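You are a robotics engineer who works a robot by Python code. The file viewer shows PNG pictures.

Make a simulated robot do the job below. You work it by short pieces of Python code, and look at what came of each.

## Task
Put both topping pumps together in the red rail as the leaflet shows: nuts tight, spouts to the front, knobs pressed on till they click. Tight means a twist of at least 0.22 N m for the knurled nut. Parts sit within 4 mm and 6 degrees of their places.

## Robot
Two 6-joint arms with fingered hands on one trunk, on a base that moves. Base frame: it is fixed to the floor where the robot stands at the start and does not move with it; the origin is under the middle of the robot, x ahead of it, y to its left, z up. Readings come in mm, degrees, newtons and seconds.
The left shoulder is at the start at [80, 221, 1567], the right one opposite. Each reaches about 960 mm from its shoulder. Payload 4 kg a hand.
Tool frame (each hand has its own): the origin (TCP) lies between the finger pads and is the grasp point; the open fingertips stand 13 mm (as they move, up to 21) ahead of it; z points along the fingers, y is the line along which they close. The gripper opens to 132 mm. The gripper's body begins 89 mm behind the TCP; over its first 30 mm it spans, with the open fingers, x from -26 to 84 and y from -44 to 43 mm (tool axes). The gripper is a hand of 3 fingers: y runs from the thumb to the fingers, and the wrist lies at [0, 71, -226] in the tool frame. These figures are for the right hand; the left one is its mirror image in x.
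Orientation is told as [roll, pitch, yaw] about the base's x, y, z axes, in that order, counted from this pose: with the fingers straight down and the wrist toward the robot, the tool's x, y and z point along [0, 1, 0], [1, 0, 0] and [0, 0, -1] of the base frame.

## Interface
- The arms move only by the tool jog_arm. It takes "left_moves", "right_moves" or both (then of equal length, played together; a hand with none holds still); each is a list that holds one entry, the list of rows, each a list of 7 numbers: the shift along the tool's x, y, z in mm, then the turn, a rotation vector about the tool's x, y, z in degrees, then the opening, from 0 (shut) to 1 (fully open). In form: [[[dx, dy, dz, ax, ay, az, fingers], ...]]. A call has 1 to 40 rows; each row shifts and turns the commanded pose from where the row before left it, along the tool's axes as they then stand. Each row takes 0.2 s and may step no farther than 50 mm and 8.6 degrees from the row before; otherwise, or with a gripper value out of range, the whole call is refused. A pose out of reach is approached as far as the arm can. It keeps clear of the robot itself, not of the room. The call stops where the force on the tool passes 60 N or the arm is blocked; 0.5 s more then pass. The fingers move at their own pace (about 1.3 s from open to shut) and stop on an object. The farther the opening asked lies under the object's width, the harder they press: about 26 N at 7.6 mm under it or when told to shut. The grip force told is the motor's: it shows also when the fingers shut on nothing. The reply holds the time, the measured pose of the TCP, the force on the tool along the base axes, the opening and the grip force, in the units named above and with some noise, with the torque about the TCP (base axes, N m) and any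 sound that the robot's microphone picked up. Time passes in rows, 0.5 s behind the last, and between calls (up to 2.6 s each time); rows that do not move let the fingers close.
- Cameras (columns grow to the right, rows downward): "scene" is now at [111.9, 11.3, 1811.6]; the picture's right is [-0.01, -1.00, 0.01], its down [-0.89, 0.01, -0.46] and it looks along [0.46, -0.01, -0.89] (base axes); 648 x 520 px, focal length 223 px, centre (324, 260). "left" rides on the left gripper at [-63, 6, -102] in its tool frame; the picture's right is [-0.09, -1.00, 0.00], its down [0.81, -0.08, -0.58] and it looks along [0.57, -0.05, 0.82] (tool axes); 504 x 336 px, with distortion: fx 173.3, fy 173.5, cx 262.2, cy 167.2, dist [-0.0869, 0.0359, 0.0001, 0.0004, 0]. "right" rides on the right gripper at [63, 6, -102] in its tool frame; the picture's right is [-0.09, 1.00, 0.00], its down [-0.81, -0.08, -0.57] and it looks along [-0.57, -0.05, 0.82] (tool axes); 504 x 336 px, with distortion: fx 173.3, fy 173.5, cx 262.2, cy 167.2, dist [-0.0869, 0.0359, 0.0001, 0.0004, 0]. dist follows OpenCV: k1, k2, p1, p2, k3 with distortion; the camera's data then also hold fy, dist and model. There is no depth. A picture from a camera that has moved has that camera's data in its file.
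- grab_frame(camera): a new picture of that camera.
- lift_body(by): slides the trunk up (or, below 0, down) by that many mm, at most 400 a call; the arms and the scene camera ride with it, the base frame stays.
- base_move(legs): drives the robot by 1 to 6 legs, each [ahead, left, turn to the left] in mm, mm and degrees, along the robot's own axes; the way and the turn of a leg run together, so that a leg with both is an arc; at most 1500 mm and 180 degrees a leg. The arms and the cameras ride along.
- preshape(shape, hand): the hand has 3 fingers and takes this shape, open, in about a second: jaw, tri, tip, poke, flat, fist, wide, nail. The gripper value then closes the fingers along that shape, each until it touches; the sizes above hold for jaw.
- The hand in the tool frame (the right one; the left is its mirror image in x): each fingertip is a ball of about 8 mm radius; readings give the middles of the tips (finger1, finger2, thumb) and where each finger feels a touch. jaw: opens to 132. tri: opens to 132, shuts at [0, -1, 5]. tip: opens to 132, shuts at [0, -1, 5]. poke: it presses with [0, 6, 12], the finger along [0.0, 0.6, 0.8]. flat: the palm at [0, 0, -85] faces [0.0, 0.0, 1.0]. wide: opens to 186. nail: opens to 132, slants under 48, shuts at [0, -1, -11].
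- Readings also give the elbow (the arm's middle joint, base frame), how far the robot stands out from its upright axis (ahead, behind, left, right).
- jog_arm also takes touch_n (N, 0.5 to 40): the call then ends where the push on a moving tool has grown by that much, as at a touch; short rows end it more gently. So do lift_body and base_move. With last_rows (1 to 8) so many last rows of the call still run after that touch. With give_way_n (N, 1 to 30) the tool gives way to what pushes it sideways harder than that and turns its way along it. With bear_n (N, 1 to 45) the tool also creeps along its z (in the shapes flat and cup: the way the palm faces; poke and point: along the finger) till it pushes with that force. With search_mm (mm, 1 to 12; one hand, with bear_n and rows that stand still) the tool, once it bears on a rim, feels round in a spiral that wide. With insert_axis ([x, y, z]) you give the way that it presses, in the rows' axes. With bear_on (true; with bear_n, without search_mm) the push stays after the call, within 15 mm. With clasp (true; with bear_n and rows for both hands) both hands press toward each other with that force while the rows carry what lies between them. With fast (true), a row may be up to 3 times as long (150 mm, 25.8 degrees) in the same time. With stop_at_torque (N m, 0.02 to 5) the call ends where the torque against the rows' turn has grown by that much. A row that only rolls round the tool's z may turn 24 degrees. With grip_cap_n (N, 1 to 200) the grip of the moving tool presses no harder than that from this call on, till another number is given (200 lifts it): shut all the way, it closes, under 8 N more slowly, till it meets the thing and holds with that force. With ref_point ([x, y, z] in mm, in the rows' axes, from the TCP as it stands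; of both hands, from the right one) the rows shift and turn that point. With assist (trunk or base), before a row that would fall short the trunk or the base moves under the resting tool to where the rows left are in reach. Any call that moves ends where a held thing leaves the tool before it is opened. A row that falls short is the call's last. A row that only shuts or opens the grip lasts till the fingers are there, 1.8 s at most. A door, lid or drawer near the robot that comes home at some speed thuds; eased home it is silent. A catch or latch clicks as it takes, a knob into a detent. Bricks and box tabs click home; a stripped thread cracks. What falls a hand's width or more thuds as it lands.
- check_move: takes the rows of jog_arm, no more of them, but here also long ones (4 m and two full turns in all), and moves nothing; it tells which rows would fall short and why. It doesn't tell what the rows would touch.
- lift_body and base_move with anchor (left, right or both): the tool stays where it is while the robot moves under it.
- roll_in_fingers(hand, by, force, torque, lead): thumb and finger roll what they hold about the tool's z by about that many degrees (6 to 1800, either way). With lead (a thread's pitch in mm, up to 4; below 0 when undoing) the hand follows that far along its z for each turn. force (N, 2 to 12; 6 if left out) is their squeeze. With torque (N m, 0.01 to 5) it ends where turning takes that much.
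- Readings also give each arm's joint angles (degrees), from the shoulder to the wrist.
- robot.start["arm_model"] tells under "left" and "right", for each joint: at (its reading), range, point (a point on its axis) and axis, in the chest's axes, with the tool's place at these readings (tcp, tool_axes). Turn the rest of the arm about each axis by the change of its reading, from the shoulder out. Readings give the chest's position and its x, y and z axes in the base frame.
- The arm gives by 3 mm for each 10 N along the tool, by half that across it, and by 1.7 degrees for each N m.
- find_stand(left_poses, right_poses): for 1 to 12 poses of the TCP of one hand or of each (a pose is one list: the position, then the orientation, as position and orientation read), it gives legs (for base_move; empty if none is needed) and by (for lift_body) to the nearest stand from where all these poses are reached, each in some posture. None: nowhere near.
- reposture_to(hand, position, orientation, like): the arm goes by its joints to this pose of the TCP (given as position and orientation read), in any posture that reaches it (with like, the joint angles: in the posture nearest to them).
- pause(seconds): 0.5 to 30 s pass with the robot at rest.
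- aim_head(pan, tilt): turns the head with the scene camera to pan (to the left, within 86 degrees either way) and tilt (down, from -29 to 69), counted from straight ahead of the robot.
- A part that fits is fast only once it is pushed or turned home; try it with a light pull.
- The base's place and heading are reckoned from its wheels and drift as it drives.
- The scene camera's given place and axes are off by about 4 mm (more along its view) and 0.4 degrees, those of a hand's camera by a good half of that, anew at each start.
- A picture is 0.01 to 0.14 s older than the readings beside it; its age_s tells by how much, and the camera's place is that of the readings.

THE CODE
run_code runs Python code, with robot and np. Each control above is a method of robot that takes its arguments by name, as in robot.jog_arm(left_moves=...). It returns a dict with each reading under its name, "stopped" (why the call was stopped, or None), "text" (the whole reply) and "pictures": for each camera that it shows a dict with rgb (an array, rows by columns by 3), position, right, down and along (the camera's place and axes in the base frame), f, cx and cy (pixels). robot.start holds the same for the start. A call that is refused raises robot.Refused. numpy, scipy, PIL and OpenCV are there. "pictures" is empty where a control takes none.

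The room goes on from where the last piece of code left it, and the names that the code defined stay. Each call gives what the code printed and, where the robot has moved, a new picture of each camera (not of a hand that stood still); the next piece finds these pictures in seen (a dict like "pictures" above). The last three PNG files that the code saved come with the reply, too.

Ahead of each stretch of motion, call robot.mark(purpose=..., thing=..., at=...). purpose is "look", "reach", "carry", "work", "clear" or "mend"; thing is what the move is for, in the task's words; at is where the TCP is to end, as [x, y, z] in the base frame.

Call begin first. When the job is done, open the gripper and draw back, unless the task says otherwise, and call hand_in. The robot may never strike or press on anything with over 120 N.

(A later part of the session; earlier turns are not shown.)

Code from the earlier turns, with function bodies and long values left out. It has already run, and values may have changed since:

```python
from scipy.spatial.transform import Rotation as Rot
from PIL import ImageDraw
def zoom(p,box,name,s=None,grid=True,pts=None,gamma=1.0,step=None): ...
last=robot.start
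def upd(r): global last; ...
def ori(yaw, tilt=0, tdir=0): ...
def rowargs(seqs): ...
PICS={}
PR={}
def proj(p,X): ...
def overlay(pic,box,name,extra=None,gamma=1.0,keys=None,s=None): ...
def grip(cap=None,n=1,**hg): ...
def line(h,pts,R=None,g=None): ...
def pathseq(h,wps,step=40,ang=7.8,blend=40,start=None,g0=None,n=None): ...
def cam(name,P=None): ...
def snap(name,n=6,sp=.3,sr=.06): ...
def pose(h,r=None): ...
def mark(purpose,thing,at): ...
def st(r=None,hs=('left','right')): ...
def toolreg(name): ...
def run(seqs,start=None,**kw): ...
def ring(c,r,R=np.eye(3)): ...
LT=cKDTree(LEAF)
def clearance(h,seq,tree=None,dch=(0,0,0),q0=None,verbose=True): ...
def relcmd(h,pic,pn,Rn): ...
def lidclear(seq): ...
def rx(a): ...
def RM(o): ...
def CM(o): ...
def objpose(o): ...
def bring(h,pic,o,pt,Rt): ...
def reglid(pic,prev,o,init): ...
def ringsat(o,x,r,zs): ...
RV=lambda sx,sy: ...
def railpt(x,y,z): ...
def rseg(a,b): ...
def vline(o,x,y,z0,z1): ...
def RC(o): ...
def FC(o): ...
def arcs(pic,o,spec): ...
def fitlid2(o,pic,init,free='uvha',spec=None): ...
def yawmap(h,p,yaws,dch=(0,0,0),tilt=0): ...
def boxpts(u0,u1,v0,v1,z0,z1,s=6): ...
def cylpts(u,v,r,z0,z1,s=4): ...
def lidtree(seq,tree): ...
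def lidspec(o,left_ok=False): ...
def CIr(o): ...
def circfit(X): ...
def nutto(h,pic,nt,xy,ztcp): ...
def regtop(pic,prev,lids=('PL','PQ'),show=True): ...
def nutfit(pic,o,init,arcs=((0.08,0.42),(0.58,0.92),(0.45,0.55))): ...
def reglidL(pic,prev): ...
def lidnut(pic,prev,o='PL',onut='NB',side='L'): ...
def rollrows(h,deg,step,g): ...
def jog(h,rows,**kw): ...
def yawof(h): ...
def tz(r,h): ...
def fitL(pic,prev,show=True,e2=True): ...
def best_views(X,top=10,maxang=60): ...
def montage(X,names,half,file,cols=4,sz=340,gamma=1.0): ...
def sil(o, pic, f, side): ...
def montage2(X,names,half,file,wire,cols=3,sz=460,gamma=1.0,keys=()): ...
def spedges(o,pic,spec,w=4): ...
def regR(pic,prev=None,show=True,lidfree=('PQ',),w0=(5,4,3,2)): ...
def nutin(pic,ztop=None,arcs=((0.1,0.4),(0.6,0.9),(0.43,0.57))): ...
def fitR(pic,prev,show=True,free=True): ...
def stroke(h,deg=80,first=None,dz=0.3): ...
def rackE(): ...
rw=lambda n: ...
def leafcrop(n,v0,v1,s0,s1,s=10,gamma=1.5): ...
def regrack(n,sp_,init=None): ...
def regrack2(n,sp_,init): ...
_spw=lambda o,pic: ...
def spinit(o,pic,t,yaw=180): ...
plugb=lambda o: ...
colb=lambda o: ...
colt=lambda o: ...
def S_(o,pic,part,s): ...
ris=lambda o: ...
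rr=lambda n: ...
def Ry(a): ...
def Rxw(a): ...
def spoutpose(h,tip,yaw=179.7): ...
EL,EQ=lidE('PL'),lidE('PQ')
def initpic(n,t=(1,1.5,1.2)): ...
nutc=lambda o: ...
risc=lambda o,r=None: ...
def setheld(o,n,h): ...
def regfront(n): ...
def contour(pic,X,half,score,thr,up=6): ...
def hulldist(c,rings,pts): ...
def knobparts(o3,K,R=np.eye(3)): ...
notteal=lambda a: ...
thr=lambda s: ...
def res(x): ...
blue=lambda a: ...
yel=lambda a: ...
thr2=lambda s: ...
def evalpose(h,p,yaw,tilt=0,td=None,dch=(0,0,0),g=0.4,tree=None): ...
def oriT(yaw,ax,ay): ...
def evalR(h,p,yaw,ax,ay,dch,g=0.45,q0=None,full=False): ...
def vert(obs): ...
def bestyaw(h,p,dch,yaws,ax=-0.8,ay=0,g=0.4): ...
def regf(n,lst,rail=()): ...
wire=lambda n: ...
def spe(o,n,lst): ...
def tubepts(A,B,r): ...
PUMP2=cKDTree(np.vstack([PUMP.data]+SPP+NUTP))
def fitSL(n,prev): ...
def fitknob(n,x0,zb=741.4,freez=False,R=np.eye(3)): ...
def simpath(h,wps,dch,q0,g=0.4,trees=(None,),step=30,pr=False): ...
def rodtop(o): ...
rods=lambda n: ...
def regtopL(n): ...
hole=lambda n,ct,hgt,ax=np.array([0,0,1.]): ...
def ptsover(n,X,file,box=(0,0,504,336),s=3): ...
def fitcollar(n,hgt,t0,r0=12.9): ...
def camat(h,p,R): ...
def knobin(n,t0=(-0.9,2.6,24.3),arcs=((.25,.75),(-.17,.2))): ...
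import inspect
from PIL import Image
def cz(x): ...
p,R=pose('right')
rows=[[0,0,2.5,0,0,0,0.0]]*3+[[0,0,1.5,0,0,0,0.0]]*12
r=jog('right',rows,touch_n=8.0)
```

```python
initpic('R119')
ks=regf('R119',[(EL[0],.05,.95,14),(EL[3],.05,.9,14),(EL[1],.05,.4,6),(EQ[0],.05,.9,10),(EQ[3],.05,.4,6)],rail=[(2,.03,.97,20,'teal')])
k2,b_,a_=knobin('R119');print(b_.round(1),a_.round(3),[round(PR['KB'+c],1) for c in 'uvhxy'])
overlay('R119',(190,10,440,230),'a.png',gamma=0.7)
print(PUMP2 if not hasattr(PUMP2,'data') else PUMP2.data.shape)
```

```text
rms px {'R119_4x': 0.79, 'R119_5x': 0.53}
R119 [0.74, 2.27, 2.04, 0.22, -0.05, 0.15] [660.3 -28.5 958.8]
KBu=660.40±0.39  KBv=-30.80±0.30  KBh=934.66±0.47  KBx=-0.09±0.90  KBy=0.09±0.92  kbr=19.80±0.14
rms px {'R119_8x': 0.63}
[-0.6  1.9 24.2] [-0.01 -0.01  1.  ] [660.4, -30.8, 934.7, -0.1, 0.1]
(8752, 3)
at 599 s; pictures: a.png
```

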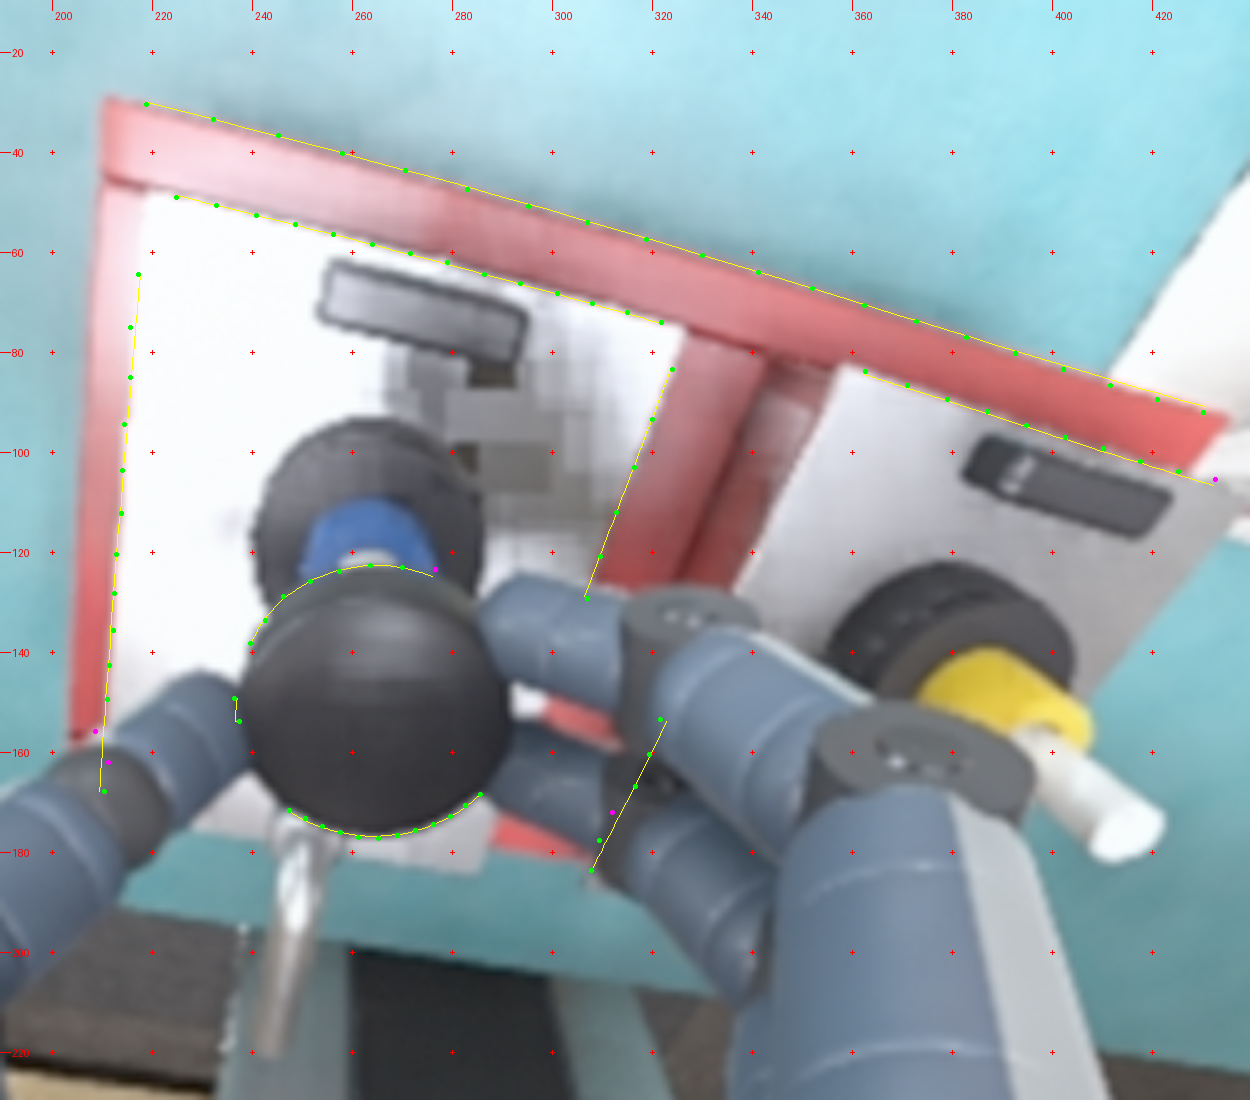

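```python
q0=last['right_joint angles'];p,R=pose('right')
wps=[(p,R,0.48),((661,-30,1000),ori(-70),None),((790,-160,985),ori(-70),None),((915,-190,930),ori(-65),None),((950,-340,860),ori(-55),None),((945,-490,825),oriT(-50,-3,-5),None),((934,-519,800),oriT(-45,-3,-5),None),((934,-519,765),oriT(-45,-3,-5),0.48)]
print(simpath('right',wps,(0,0,0),q0,g=0.48,trees=(None,PUMP2),pr=True))
print([ (j['range']) for j in robot.start['arm_model']['right']['joints']] if 'joints' in robot.start['arm_model']['right'] else robot.start['arm_model']['right'])
```

```text
[660. -31. 975.] [-56, -3, 0, 116, 31, -87, 133] [ 28. 116. 229.  33.]
[674. -43. 996.] [-52, -2, 0, 119, 33, -92, 131] [ 23. 119. 218.  40.]
[695. -64. 996.] [-47, -3, 0, 119, 35, -95, 128] [ 20. 119. 191.  39.]
[716. -85. 994.] [-43, -3, 0, 119, 37, -97, 124] [ 18. 119. 162.  49.]
[ 737. -106.  991.] [-38, -3, 0, 118, 38, -99, 120] [ 16. 118. 134.  69.]
[ 758. -128.  989.] [-33, -2, 0, 117, 40, -102, 116] [ 13. 117. 105.  92.]
[ 780. -147.  985.] [-28, -1, 0, 115, 41, -104, 113] [ 11. 115.  77. 108.]
[ 805. -162.  978.] [-24, 1, 0, 112, 42, -105, 108] [ 10. 112.  54. 112.]
[ 831. -170.  967.] [-22, 4, 0, 107, 42, -106, 104] [  9. 107.  35. 122.]
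[ 858. -176.  955.] [-20, 7, 0, 101, 42, -106, 100] [  9. 101.  33. 137.]
[ 884. -183.  943.] [-18, 10, 0, 94, 41, -106, 96] [  9.  94.  49. 155.]
[ 907. -196.  930.] [-15, 13, 0, 89, 41, -106, 91] [  9.  89.  62. 171.]
[ 921. -218.  917.] [-12, 15, 0, 84, 40, -107, 85] [  8.  84.  63. 180.]
[ 928. -245.  904.] [-9, 15, 0, 82, 39, -108, 80] [  7.  82.  49. 179.]
[ 934. -271.  892.] [-6, 16, 0, 78, 38, -109, 74] [  6.  78.  44. 179.]
[ 940. -298.  880.] [-3, 17, 0, 75, 36, -110, 68] [  5.  75.  46. 180.]
[ 946. -324.  868.] [0, 18, 0, 71, 34, -111, 63] [  4.  71.  50. 184.]
[ 948. -352.  858.] [3, 20, 0, 68, 32, -112, 58] [  3.  68.  53. 189.]
[ 949. -381.  850.] [6, 21, 0, 65, 29, -112, 53] [  3.  65.  49. 196.]
[ 948. -410.  844.] [8, 22, 0, 62, 26, -113, 49] [  2.  62.  46. 206.]
[ 947. -439.  837.] [11, 23, 0, 59, 23, -113, 45] [  2.  59.  50. 219.]
[ 946. -468.  830.] [14, 25, 0, 55, 20, -112, 41] [  3.  55.  49. 235.]
[ 942. -495.  819.] [16, 26, 0, 51, 16, -111, 36] [  4.  51.  46. 251.]
[ 935. -515.  799.] [18, 28, 0, 44, 13, -108, 29] [  7.  44.  36. 260.]
[ 934. -519.  777.] [18, 32, 0, 34, 12, -101, 27] [ 14.  34.  25. 263.]
[ 934. -519.  765.] [18, 35, 0, 26, 12, -97, 26] [ 18.  26.  18. 263.]
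(array([ 2., 26., 18., 33.]), array([20, 25, 25,  0]), [18, 35, 0, 26, 12, -97, 26])
{'at': [33.26, 40.44, 0.0, 38.97, -21.98, -112.56, -35.79], 'range': [[-107.0, 107.0], [-66.0, 124.0], [0.0, 0.0], [2.0, 147.0], [-164.0, 164.0], [-115.0, 115.0], [-172.0, 172.0]], 'point': [[64.1, -232.1, 99.9], [65.1, -231.4, -3.7], [126.9, -270.9, -89.0], [295.1, -378.9, -263.3], [379.8, -433.7, -320.3], [571.4, -558.8, -362.0], [527.3, -558.1, -416.4]], 'axis': [[0.0096, 0.0068, -0.9999], [-0.5484, -0.8362, -0.0109], [0.0, 0.0, 0.0], [-0.5484, -0.8362, -0.0109], [0.8237, -0.5378, -0.1795], [-0.4545, -0.8156, 0.358], [-0.6291, 0.0094, -0.7773]], 'slides': [False, False, False, False, False, False, False], 'tcp': [504.7, -556.0, -588.8], 'tool_axes': [[-0.0001, 0.9999, 0.0122], [0.9998, -0.0001, 0.0178], [0.0178, 0.0122, -0.9998]]}
at 599 s; pictures: none, as the robot has not moved
```

```python
def lean(R,deg,tdir):
    ax=np.array([np.sin(np.radians(tdir)),-np.cos(np.radians(tdir)),0]);return Rot.from_rotvec(ax*np.radians(deg)).as_matrix()@R
for yaw,ax,ay in [(-45,-3,-5),(-35,-2,-5),(-45,-3,-3),(-45,0,-3),(-45,0,0),(-35,0,0),(-55,0,0),(-55,-3,-3),(-65,0,0),(-65,-3,-3),(-25,0,0),(-25,-3,-3)]:
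    for dz in (0,-20):
        o=evalR('right',(934,-519,765),yaw,ax,ay,(0,0,dz),0.48,full=True);o2=evalR('right',(934,-519,805),yaw,ax,ay,(0,0,dz),0.48,full=True)
        print(yaw,ax,ay,dz,np.round(o[:3]),o[3].round().astype(int).tolist(),o[4],'| hover',np.round(o2[:3]), 'z',oriT(yaw,ax,ay)[:,2].round(2))
```

```text
-45 -3 -5 0 [18. -7. 18.] [18, 35, 0, 26, 12, -97, 26] [ 906. -492.  758.    9.] | hover [ 6. 13. 37.] z [-0.02 -0.1  -0.99]
-45 -3 -5 -20 [11.  5. 15.] [18, 30, 0, 38, 12, -104, 28] [ 891. -515. 1047.   40.] | hover [ 1. 20. 28.] z [-0.02 -0.1  -0.99]
-35 -2 -5 0 [ 17. -14.  14.] [17, 38, 0, 19, 7, -95, 18] [ 901. -497.  759.    9.] | hover [ 4. 11. 42.] z [-0.02 -0.09 -1.  ]
-35 -2 -5 -20 [10.  2. 14.] [17, 32, 0, 35, 7, -105, 19] [ 901. -497.  759.    9.] | hover [-0. 18. 32.] z [-0.02 -0.09 -1.  ]
-45 -3 -3 0 [17. -3. 18.] [19, 33, 0, 30, 13, -98, 25] [ 906. -491.  758.    9.] | hover [ 6. 15. 34.] z [-0.   -0.07 -1.  ]
-45 -3 -3 -20 [11.  7. 10.] [19, 29, 0, 40, 13, -104, 27] [ 885. -519. 1046.   40.] | hover [ 1. 21. 25.] z [-0.   -0.07 -1.  ]
-45 0 -3 0 [  7. -28.  19.] [20, 43, 0, 9, 13, -90, 22] [ 906. -491.  760.    9.] | hover [ 5.  9. 40.] z [-0.04 -0.04 -1.  ]
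-45 0 -3 -20 [11. -0. 19.] [20, 33, 0, 33, 14, -104, 25] [ 906. -491.  760.    9.] | hover [ 1. 16. 31.] z [-0.04 -0.04 -1.  ]
-45 0 0 0 [ 19. -12.  19.] [21, 37, 0, 21, 15, -96, 21] [ 906. -491.  760.    9.] | hover [ 5. 11. 35.] z [ 0.  0. -1.]
-45 0 0 -20 [11.  3. 13.] [21, 31, 0, 36, 15, -104, 23] [ 888. -533. 1047.   40.] | hover [ 1. 18. 26.] z [ 0.  0. -1.]
-35 0 0 0 [ 11. -21.  15.] [20, 41, 0, 13, 10, -94, 13] [ 901. -496.  760.    9.] | hover [ 4. 10. 40.] z [ 0.  0. -1.]
-35 0 0 -20 [10.  0. 15.] [20, 33, 0, 33, 10, -105, 15] [ 901. -496.  760.    9.] | hover [-1. 16. 30.] z [ 0.  0. -1.]
-55 0 0 0 [19. -5. 19.] [22, 34, 0, 28, 20, -96, 29] [ 885. -542. 1057.   40.] | hover [ 7. 14. 30.] z [ 0.  0. -1.]
-55 0 0 -20 [12.  6.  5.] [22, 29, 0, 39, 21, -103, 32] [ 878. -539. 1044.   40.] | hover [ 3. 20. 21.] z [ 0.  0. -1.]
-55 -3 -3 0 [18. -1. 18.] [20, 32, 0, 32, 18, -97, 33] [ 884. -527. 1056.   40.] | hover [ 8. 16. 31.] z [-0.01 -0.07 -1.  ]
-55 -3 -3 -20 [12.  9.  5.] [20, 28, 0, 42, 18, -103, 35] [ 878. -525. 1045.   40.] | hover [ 3. 22. 22.] z [-0.01 -0.07 -1.  ]
-65 0 0 0 [20.  0.  9.] [23, 31, 0, 33, 25, -95, 37] [ 872. -545. 1053.   40.] | hover [ 9. 17. 25.] z [ 0.  0. -1.]
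-65 0 0 -20 [14. 10. -3.] [23, 27, 0, 43, 26, -101, 40] [ 867. -542. 1042.   40.] | hover [ 6. 23. 17.] z [ 0.  0. -1.]
-65 -3 -3 0 [20.  2. 12.] [21, 30, 0, 35, 22, -95, 41] [ 876. -532. 1054.   40.] | hover [10. 18. 28.] z [-0.03 -0.07 -1.  ]
-65 -3 -3 -20 [15. 11. -0.] [21, 27, 0, 44, 23, -100, 43] [ 871. -529. 1043.   40.] | hover [ 6. 24. 19.] z [-0.03 -0.07 -1.  ]
-25 0 0 0 [  3. -33.  12.] [18, 45, 0, 5, 4, -90, 6] [ 898. -502.  760.    9.] | hover [ 3.  8. 44.] z [ 0.  0. -1.]
-25 0 0 -20 [10. -1. 12.] [18, 34, 0, 32, 4, -105, 7] [ 898. -502.  760.    9.] | hover [-2. 15. 34.] z [ 0.  0. -1.]
-25 -3 -3 0 [16. -5. 11.] [17, 34, 0, 28, 2, -99, 9] [ 898. -503.  758.    9.] | hover [ 3. 14. 38.] z [ 0.03 -0.07 -1.  ]
-25 -3 -3 -20 [ 9.  6. 11.] [17, 30, 0, 39, 2, -106, 9] [ 898. -503.  758.    9.] | hover [-1. 20. 29.] z [ 0.03 -0.07 -1.  ]
at 599 s; pictures: none, as the robot has not moved
```

```python
p,R=pose('right')
RG=oriT(-50,-3,-4)
wp=[((659.5,-31,1000),ori(-71),0.48),((790,-160,985),ori(-70),None),((915,-190,930),ori(-65),None),((950,-340,865),lean(ori(-57),3,0),None),((948,-480,828),lean(oriT(-52,-3,-4),2,0),None),((936,-517,802),RG,0.48)]
print(simpath('right',[(p,R,0.48)]+wp+[((934,-519,765),RG,.48)],(0,0,0),q0,g=0.48,trees=(None,PUMP2),pr=True))
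sq={'right':pathseq('right',wp+[((934,-519,765),RG,.48)],step=40,g0=0.48)}
print(len(sq['right']));print(robot.check_move(**rowargs(sq))['text'])
```

```text
[660. -31. 975.] [-56, -3, 0, 116, 31, -87, 133] [ 28. 116. 229.  32.]
[673. -44. 996.] [-53, -3, 0, 119, 33, -92, 132] [ 23. 119. 218.  40.]
[694. -65. 996.] [-48, -3, 0, 120, 35, -94, 128] [ 21. 120. 191.  38.]
[715. -86. 994.] [-43, -3, 0, 119, 37, -97, 124] [ 18. 119. 162.  48.]
[ 736. -107.  991.] [-38, -3, 0, 119, 38, -99, 120] [ 16. 119. 134.  69.]
[ 757. -127.  989.] [-33, -2, 0, 117, 40, -102, 117] [ 13. 117. 106.  91.]
[ 779. -147.  985.] [-28, -1, 0, 116, 41, -104, 113] [ 11. 116.  78. 108.]
[ 804. -161.  978.] [-25, 1, 0, 112, 42, -105, 109] [ 10. 112.  55. 112.]
[ 830. -170.  967.] [-22, 4, 0, 107, 42, -106, 104] [  9. 107.  36. 121.]
[ 857. -176.  956.] [-20, 7, 0, 101, 42, -106, 100] [  9. 101.  33. 136.]
[ 883. -183.  944.] [-18, 10, 0, 95, 41, -106, 96] [  9.  95.  48. 155.]
[ 907. -195.  931.] [-15, 13, 0, 89, 41, -106, 91] [  9.  89.  61. 171.]
[ 921. -218.  918.] [-12, 14, 0, 85, 40, -106, 85] [  9.  85.  63. 180.]
[ 928. -244.  907.] [-9, 14, 0, 83, 39, -107, 80] [  8.  83.  48. 180.]
[ 934. -271.  895.] [-6, 15, 0, 81, 38, -108, 75] [  7.  81.  41. 180.]
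[ 940. -297.  883.] [-3, 15, 0, 78, 36, -109, 69] [  6.  78.  41. 182.]
[ 946. -324.  872.] [0, 16, 0, 75, 35, -109, 64] [  6.  75.  43. 185.]
[ 949. -352.  863.] [3, 17, 0, 72, 33, -110, 59] [  5.  72.  46. 190.]
[ 949. -381.  854.] [6, 18, 0, 69, 30, -111, 54] [  4.  69.  48. 196.]
[ 949. -409.  847.] [9, 19, 0, 66, 27, -111, 50] [  4.  66.  46. 206.]
[ 949. -438.  839.] [11, 21, 0, 63, 24, -111, 46] [  4.  63.  47. 219.]
[ 948. -467.  831.] [14, 23, 0, 59, 21, -111, 42] [  4.  59.  46. 235.]
[ 944. -493.  819.] [17, 25, 0, 54, 18, -110, 38] [  5.  54.  41. 249.]
[ 937. -513.  798.] [19, 28, 0, 45, 16, -106, 33] [  9.  45.  33. 260.]
[ 935. -518.  777.] [19, 31, 0, 36, 15, -101, 31] [ 14.  36.  26. 262.]
[ 934. -519.  765.] [19, 33, 0, 29, 15, -97, 30] [ 18.  29.  20. 262.]
(array([ 4., 29., 20., 32.]), array([20, 25, 25,  0]), [19, 33, 0, 29, 15, -97, 30])
20
every row is in reach
right fingertips at the last pose, as now bent (base frame): [[1069.0, -236.0, 763.0], [1056.0, -256.0, 765.0], [1024.0, -220.0, 762.0]]
at 599 s; pictures: scene
```

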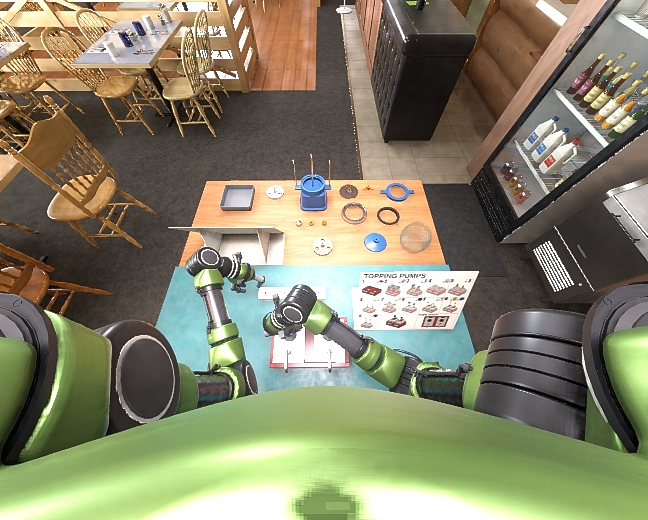

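```python
mark('clear','left knob',(659.5,-31,1000))
grip(right=0.48)
full=pathseq('right',wp,step=40,g0=0.48)
for i,(p_,R_,g_) in enumerate(full): print(i,p_.round())
k=[i for i,(p_,_,_) in enumerate(full) if p_[1]<-370][0]
mark('reach','right knob',(934,-519,765))
sq={'right':pathseq('right',wp[:3]+[((950,-340,865),lean(ori(-57),3,0),None),((949,-400,850),lean(oriT(-55,-1,-1.5),2.6,0),0.48)],step=40,g0=0.48)}
print(clearance('right',sq['right']),clearance('right',sq['right'],PUMP2))
r=run(sq)
snap('R120');snap('S120')
Image.fromarray(PICS['R120']['rgb']).resize((1260,840),Image.BICUBIC).save('a.png')
zoom(PICS['S120'],(250,200,500,390),'b.png',s=5)
```

```text
right p [658.9 -31.1 956.8] rpy [  0.   -0.7 -72.1] F [-0.1  0.1  0.4] T [-0.01  0.    0.  ] w 62.3 gf 0.1 q [-57, -6, 0, 116, 29, -83, 133] touch None
t 600.5 stopped None chest z 1479.5
right tips [[11.9, 38.9, 5.0], [-11.9, 39.1, 5.0], [0.3, -40.7, 4.2]]
0 [661. -33. 980.]
1 [684. -55. 997.]
2 [712. -83. 994.]
3 [ 740. -110.  991.]
4 [ 768. -138.  987.]
5 [ 800. -159.  979.]
6 [ 835. -171.  965.]
7 [ 870. -179.  950.]
8 [ 903. -192.  933.]
9 [ 922. -222.  916.]
10 [ 931. -257.  901.]
11 [ 939. -293.  886.]
12 [ 946. -328.  871.]
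13 [ 949. -366.  858.]
14 [ 949. -404.  848.]
15 [ 949. -442.  838.]
16 [ 946. -479.  825.]
17 [ 940. -504.  811.]
18 [ 936. -517.  802.]
right leaflet clearance (35.5, [842.0, -232.0, 1012.0], np.float64(12.0)) at row 6 margin 3.7
right leaflet clearance (34.7, [648.0, 5.0, 975.0], np.float64(9.0)) at row 0 margin 3.7
(35.5, np.float64(3.652981120054733)) (34.7, np.float64(3.652981120054733))
right p [ 950.2 -400.7  851.4] rpy [  0.6  -2.8 -54.8] F [-0.7 -0.1 -0.1] T [0.   0.01 0.04] w 62.8 gf 0.1 q [9, 17, 0, 71, 29, -113, 51] touch None
t 604.9 stopped None chest z 1478.8
at 605 s; pictures: scene, right, a.png, b.png
```

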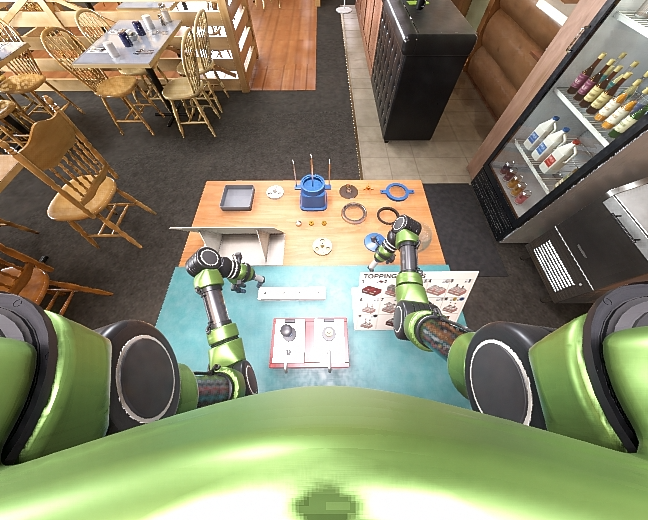

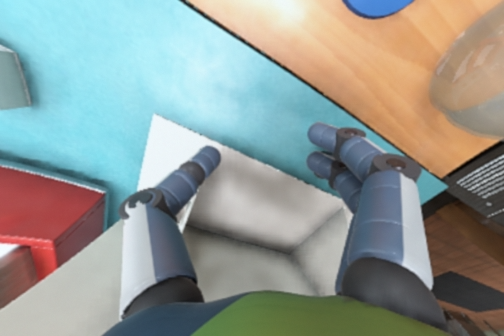

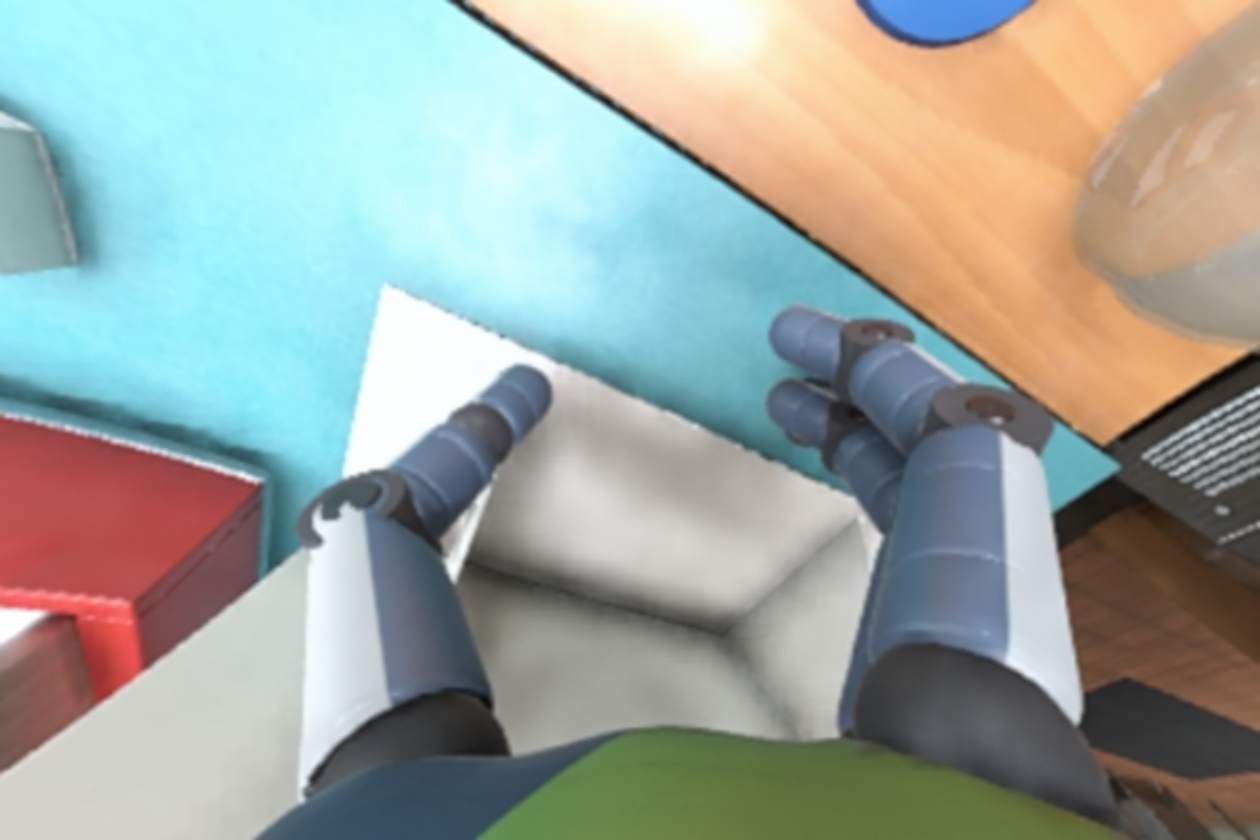

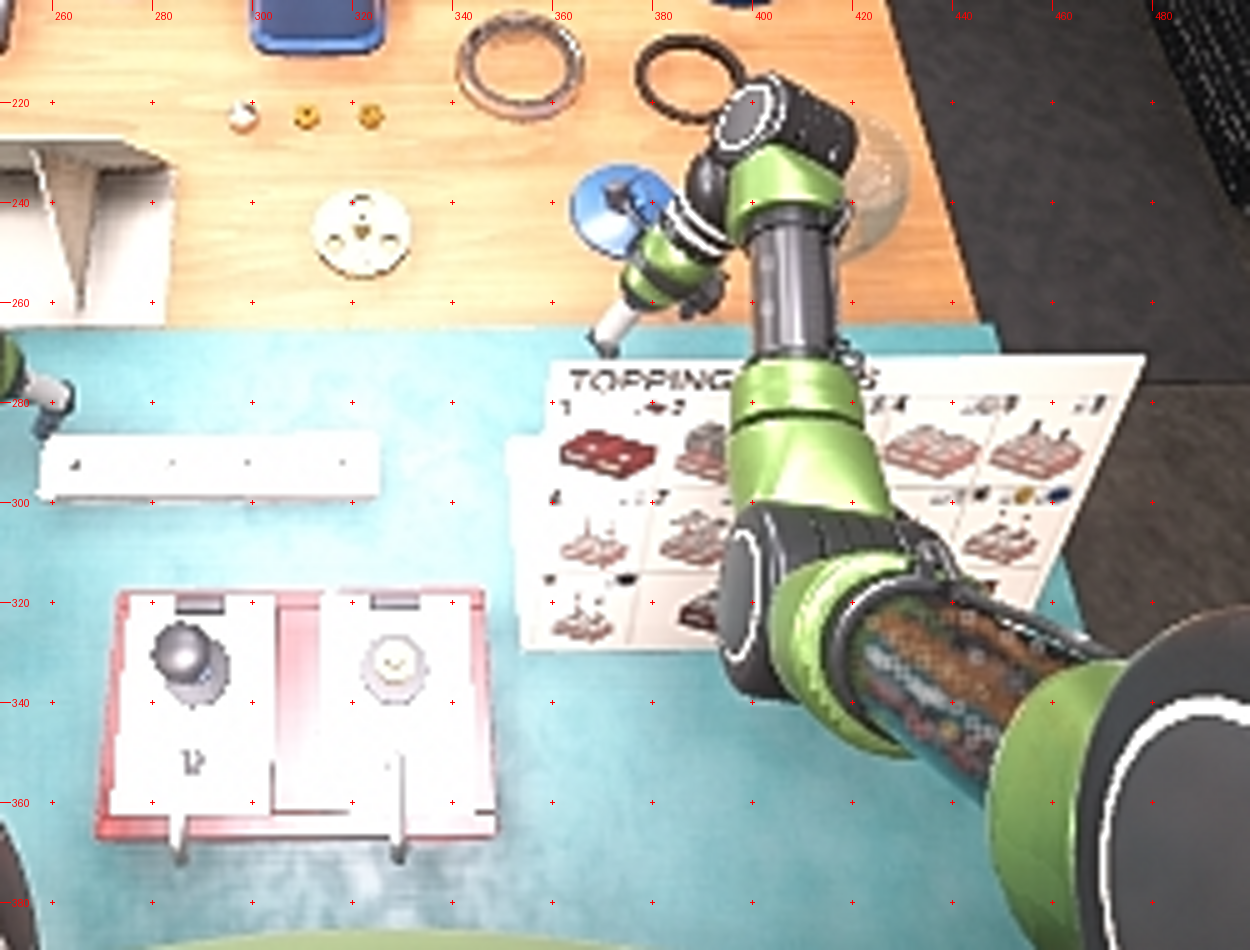

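```python
initpic('R120')
ex=[ring((934,-519,741.4+13.5),19.9),ring((934,-519,741.4+23.5),19.9),ring((934,-519,741.4),12.3)]
overlay('R120',(250,90,420,240),'a.png',extra=ex,gamma=0.7)
Lp=LT.data[::15]
im=Image.fromarray(PICS['R120']['rgb']).resize((1512,1008),Image.BICUBIC);d=ImageDraw.Draw(im)
pc=cam('R120');ok=((Lp-pc['position'])@pc['along'])>30
for u,v in proj(pc,Lp[ok]): d.point([(u+.5)*3,(v+.5)*3],fill=(255,0,255))
im.save('b.png')
```

```text
at 605 s; pictures: a.png, b.png
```

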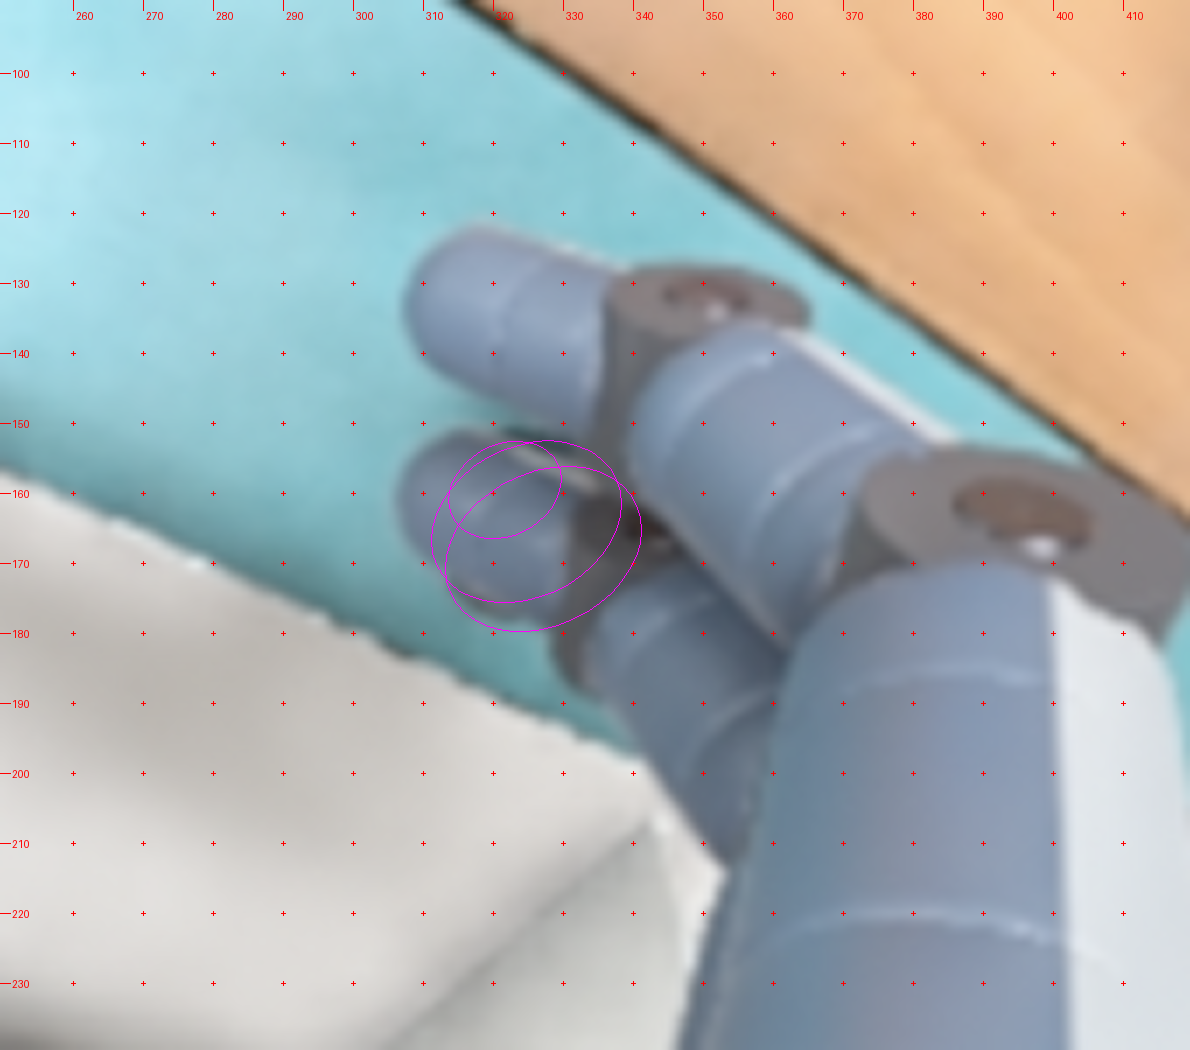

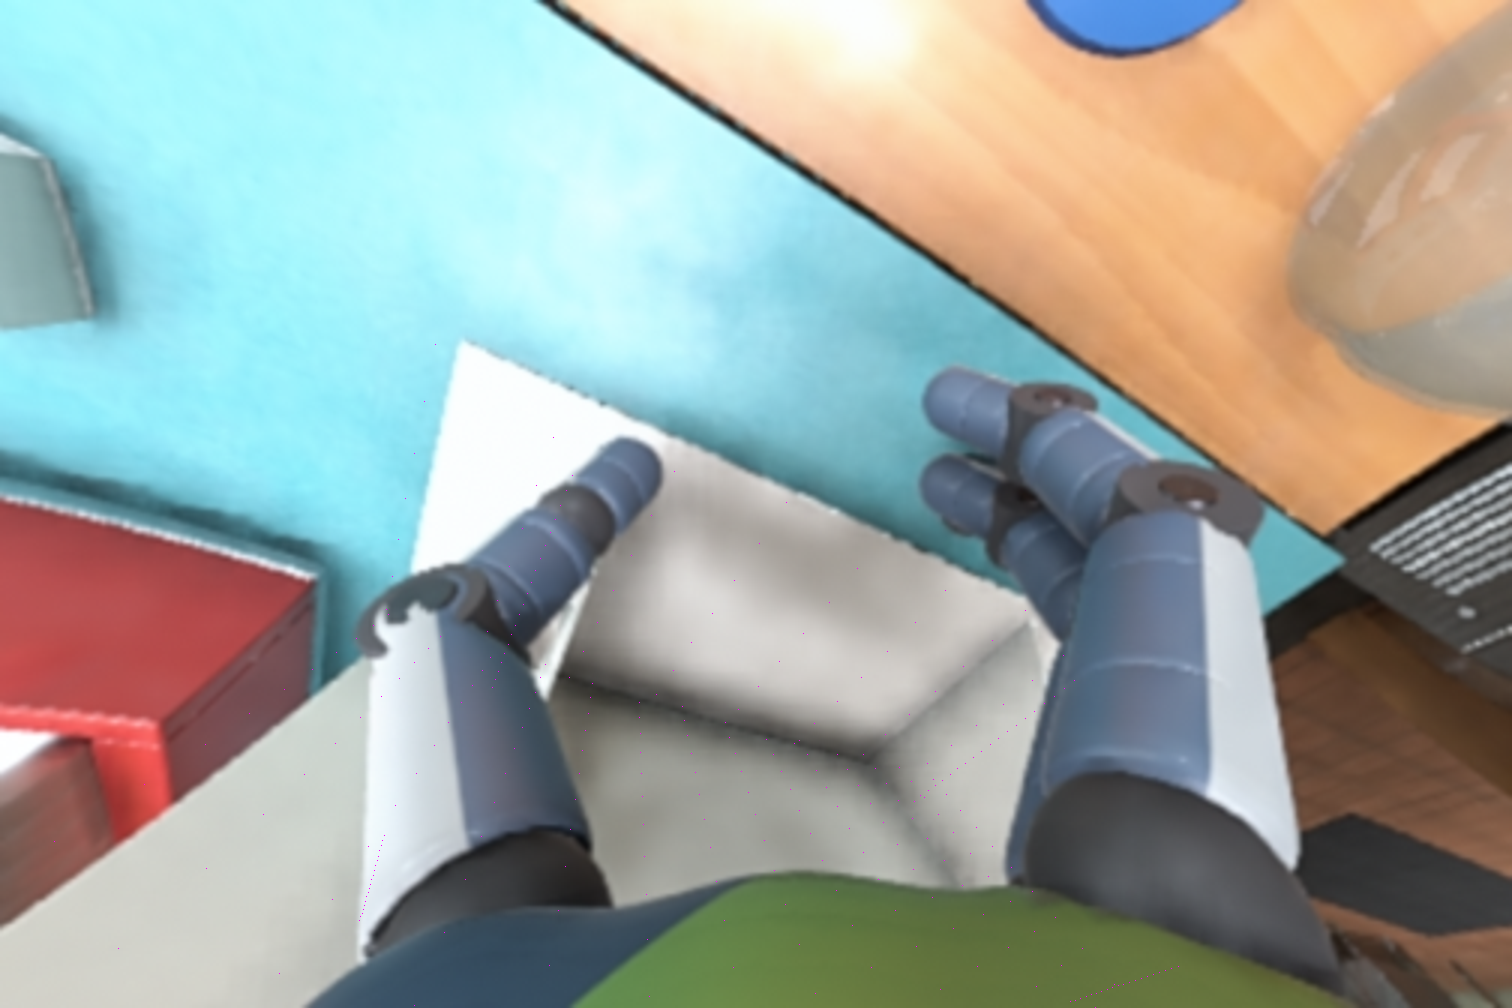

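```python
sq={'right':pathseq('right',[((948,-480,828),lean(oriT(-52,-3,-4),2,0),None),((937,-516,800),RG,0.48)],step=35)}
print(clearance('right',sq['right']))
r=run(sq)
snap('R121');snap('S121');initpic('R121')
x,pts=fitknob('R121',np.array([934,-519.]))
ex=[ring((x[0],x[1],741.4+13.5),19.9),ring((x[0],x[1],741.4+23.5),19.9),ring((x[0],x[1],741.4),12.3)]
overlay('R121',(180,60,350,210),'a.png',extra=ex,gamma=0.7)
zoom(PICS['S121'],(330,200,500,350),'b.png',s=7)
print(toolreg('R121'))
```

```text
right leaflet clearance (33.0, [885.0, -516.0, 1073.0], np.float64(40.0)) at row 4 margin 3.0
(33.0, np.float64(3.010478648572416))
right p [ 934.7 -513.9  800.3] rpy [ -4.1  -2.8 -49.9] F [-0.3  0.9 -0.3] T [-0.04 -0.03 -0.02] w 62.8 gf 0.1 q [20, 25, 0, 50, 16, -109, 32] touch None
t 606.3 stopped None chest z 1478.8
R121 [ 933.1 -516.8  741.4] rms 0.47
(array([ 935.74, -512.44,  801.5 ]), array([[ 0.77,  0.64, -0.02],
       [ 0.64, -0.76, -0.08],
       [-0.07,  0.05, -1.  ]]))
at 606 s; pictures: scene, right, a.png, b.png
```

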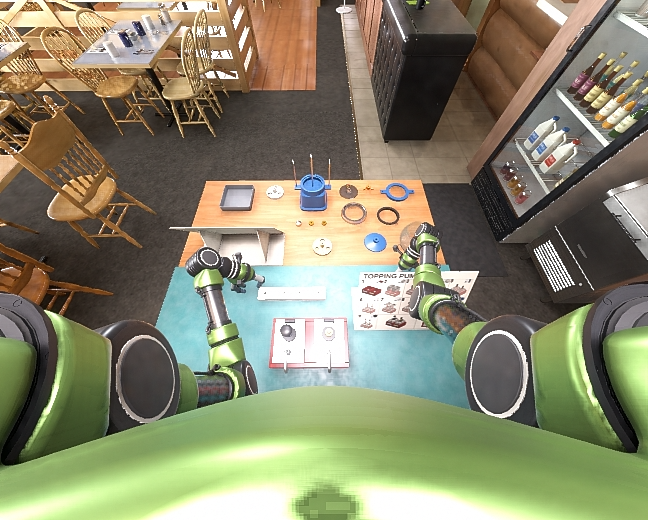

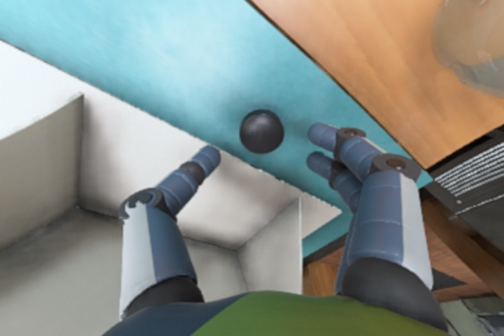

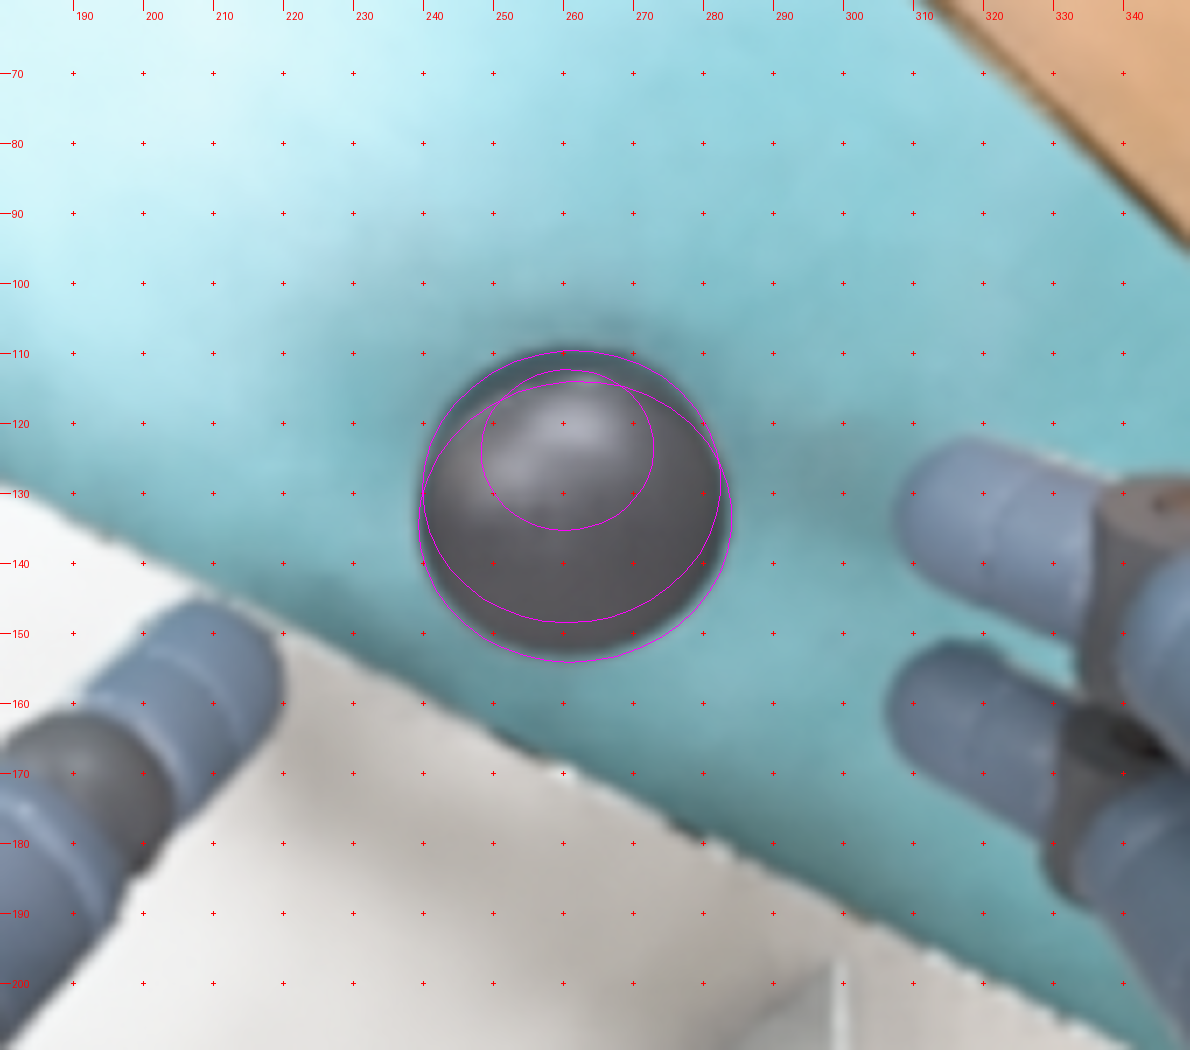

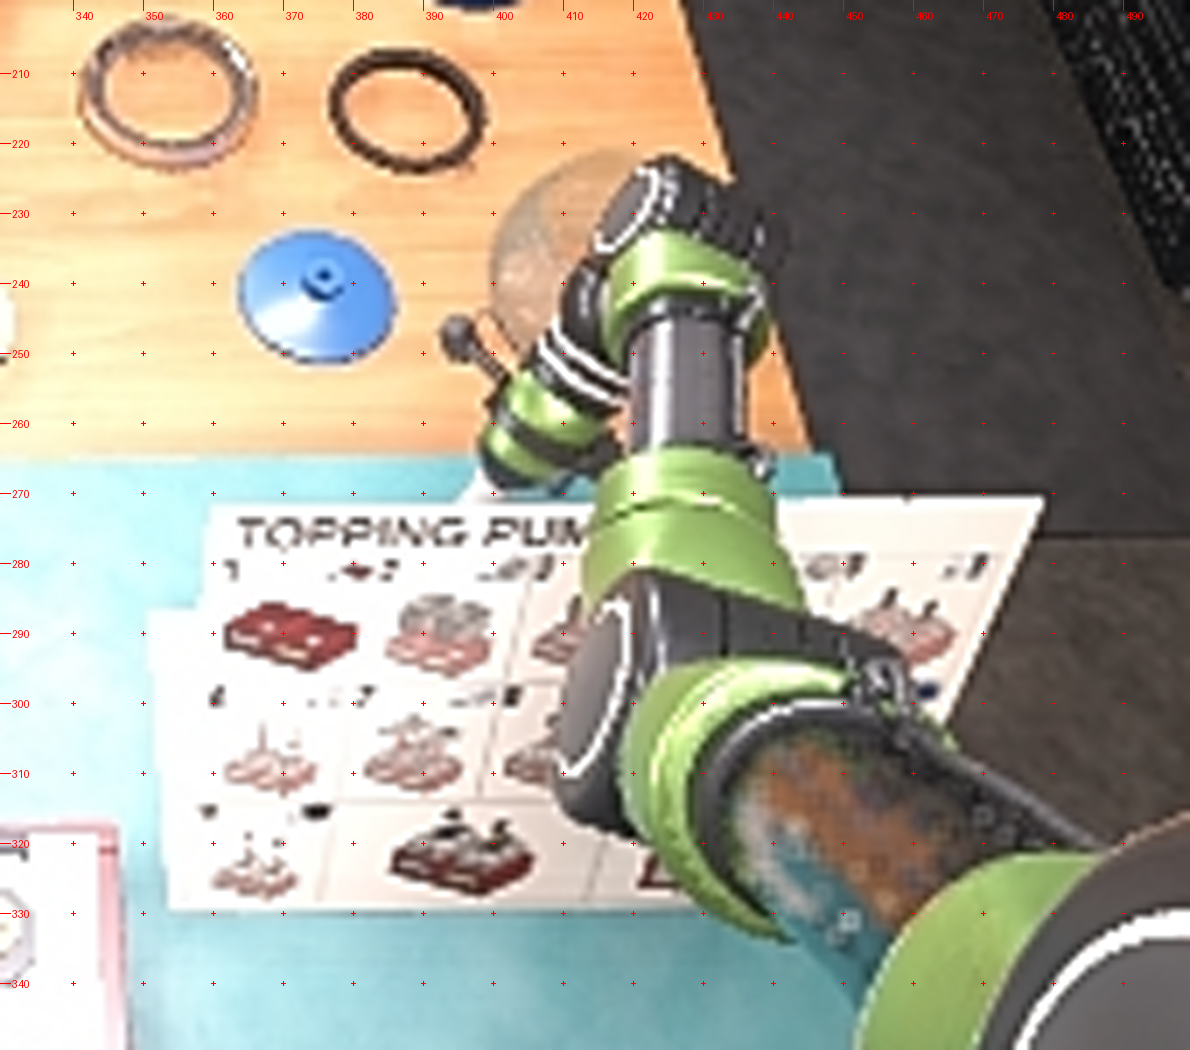

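```python
x2,_=fitknob('R121',np.array([933,-517.]),freez=True)
pr_,Rr=toolreg('R121')
hc=np.array([x[0],x[1],741.4+18.5])
pn=hc-Rr@np.array([-0.9,2.0,5.2])
pc,Rc=relcmd('right','R121',pn,Rr);print(pn.round(1),pc.round(1))
sq=line('right',[(pc,5)],Rc,0.48)
print(clearance('right',sq['right']))
mark('reach','right knob',pc)
r=run(sq,touch_n=4)
snap('R122');initpic('R122')
x3,_=fitknob('R122',x[:2]);x4,_=fitknob('R122',x[:2],freez=True)
pr_,Rr=toolreg('R122');print('head in tool',(Rr.T@(np.r_[x3[:2],759.9]-pr_)).round(1),(Rr.T@(x4+[0,0,18.5]-pr_)).round(1))
ex=[ring((x3[0],x3[1],741.4+13.5),19.9),ring((x3[0],x3[1],741.4+23.5),19.9)]
overlay('R122',(180,80,350,230),'a.png',extra=ex,gamma=0.7)
```

```text
R121 [ 932.3 -517.2  739.2] rms 0.28
[ 932.6 -514.3  764.9] [ 931.6 -515.8  763.7]
right leaflet clearance (17.4, [906.0, -486.0, 757.0], np.float64(9.0)) at row 7 margin 0.8
(17.4, np.float64(0.8290697822680997))
right p [ 933.  -516.9  764.4] rpy [ -4.1  -3.  -50. ] F [-0.1 -0.1 -0.1] T [0.02 0.   0.  ] w 62.8 gf 0.1 q [20, 29, 0, 36, 15, -100, 29] touch None
t 608.5 stopped None chest z 1478.8
R122 [ 934.3 -518.5  741.4] rms 0.7
R122 [ 934.9 -518.1  743.1] rms 0.67
head in tool [-1.3  2.2  5.9] [-0.7  2.4  4.2]
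at 608 s; pictures: scene, right, a.png
```

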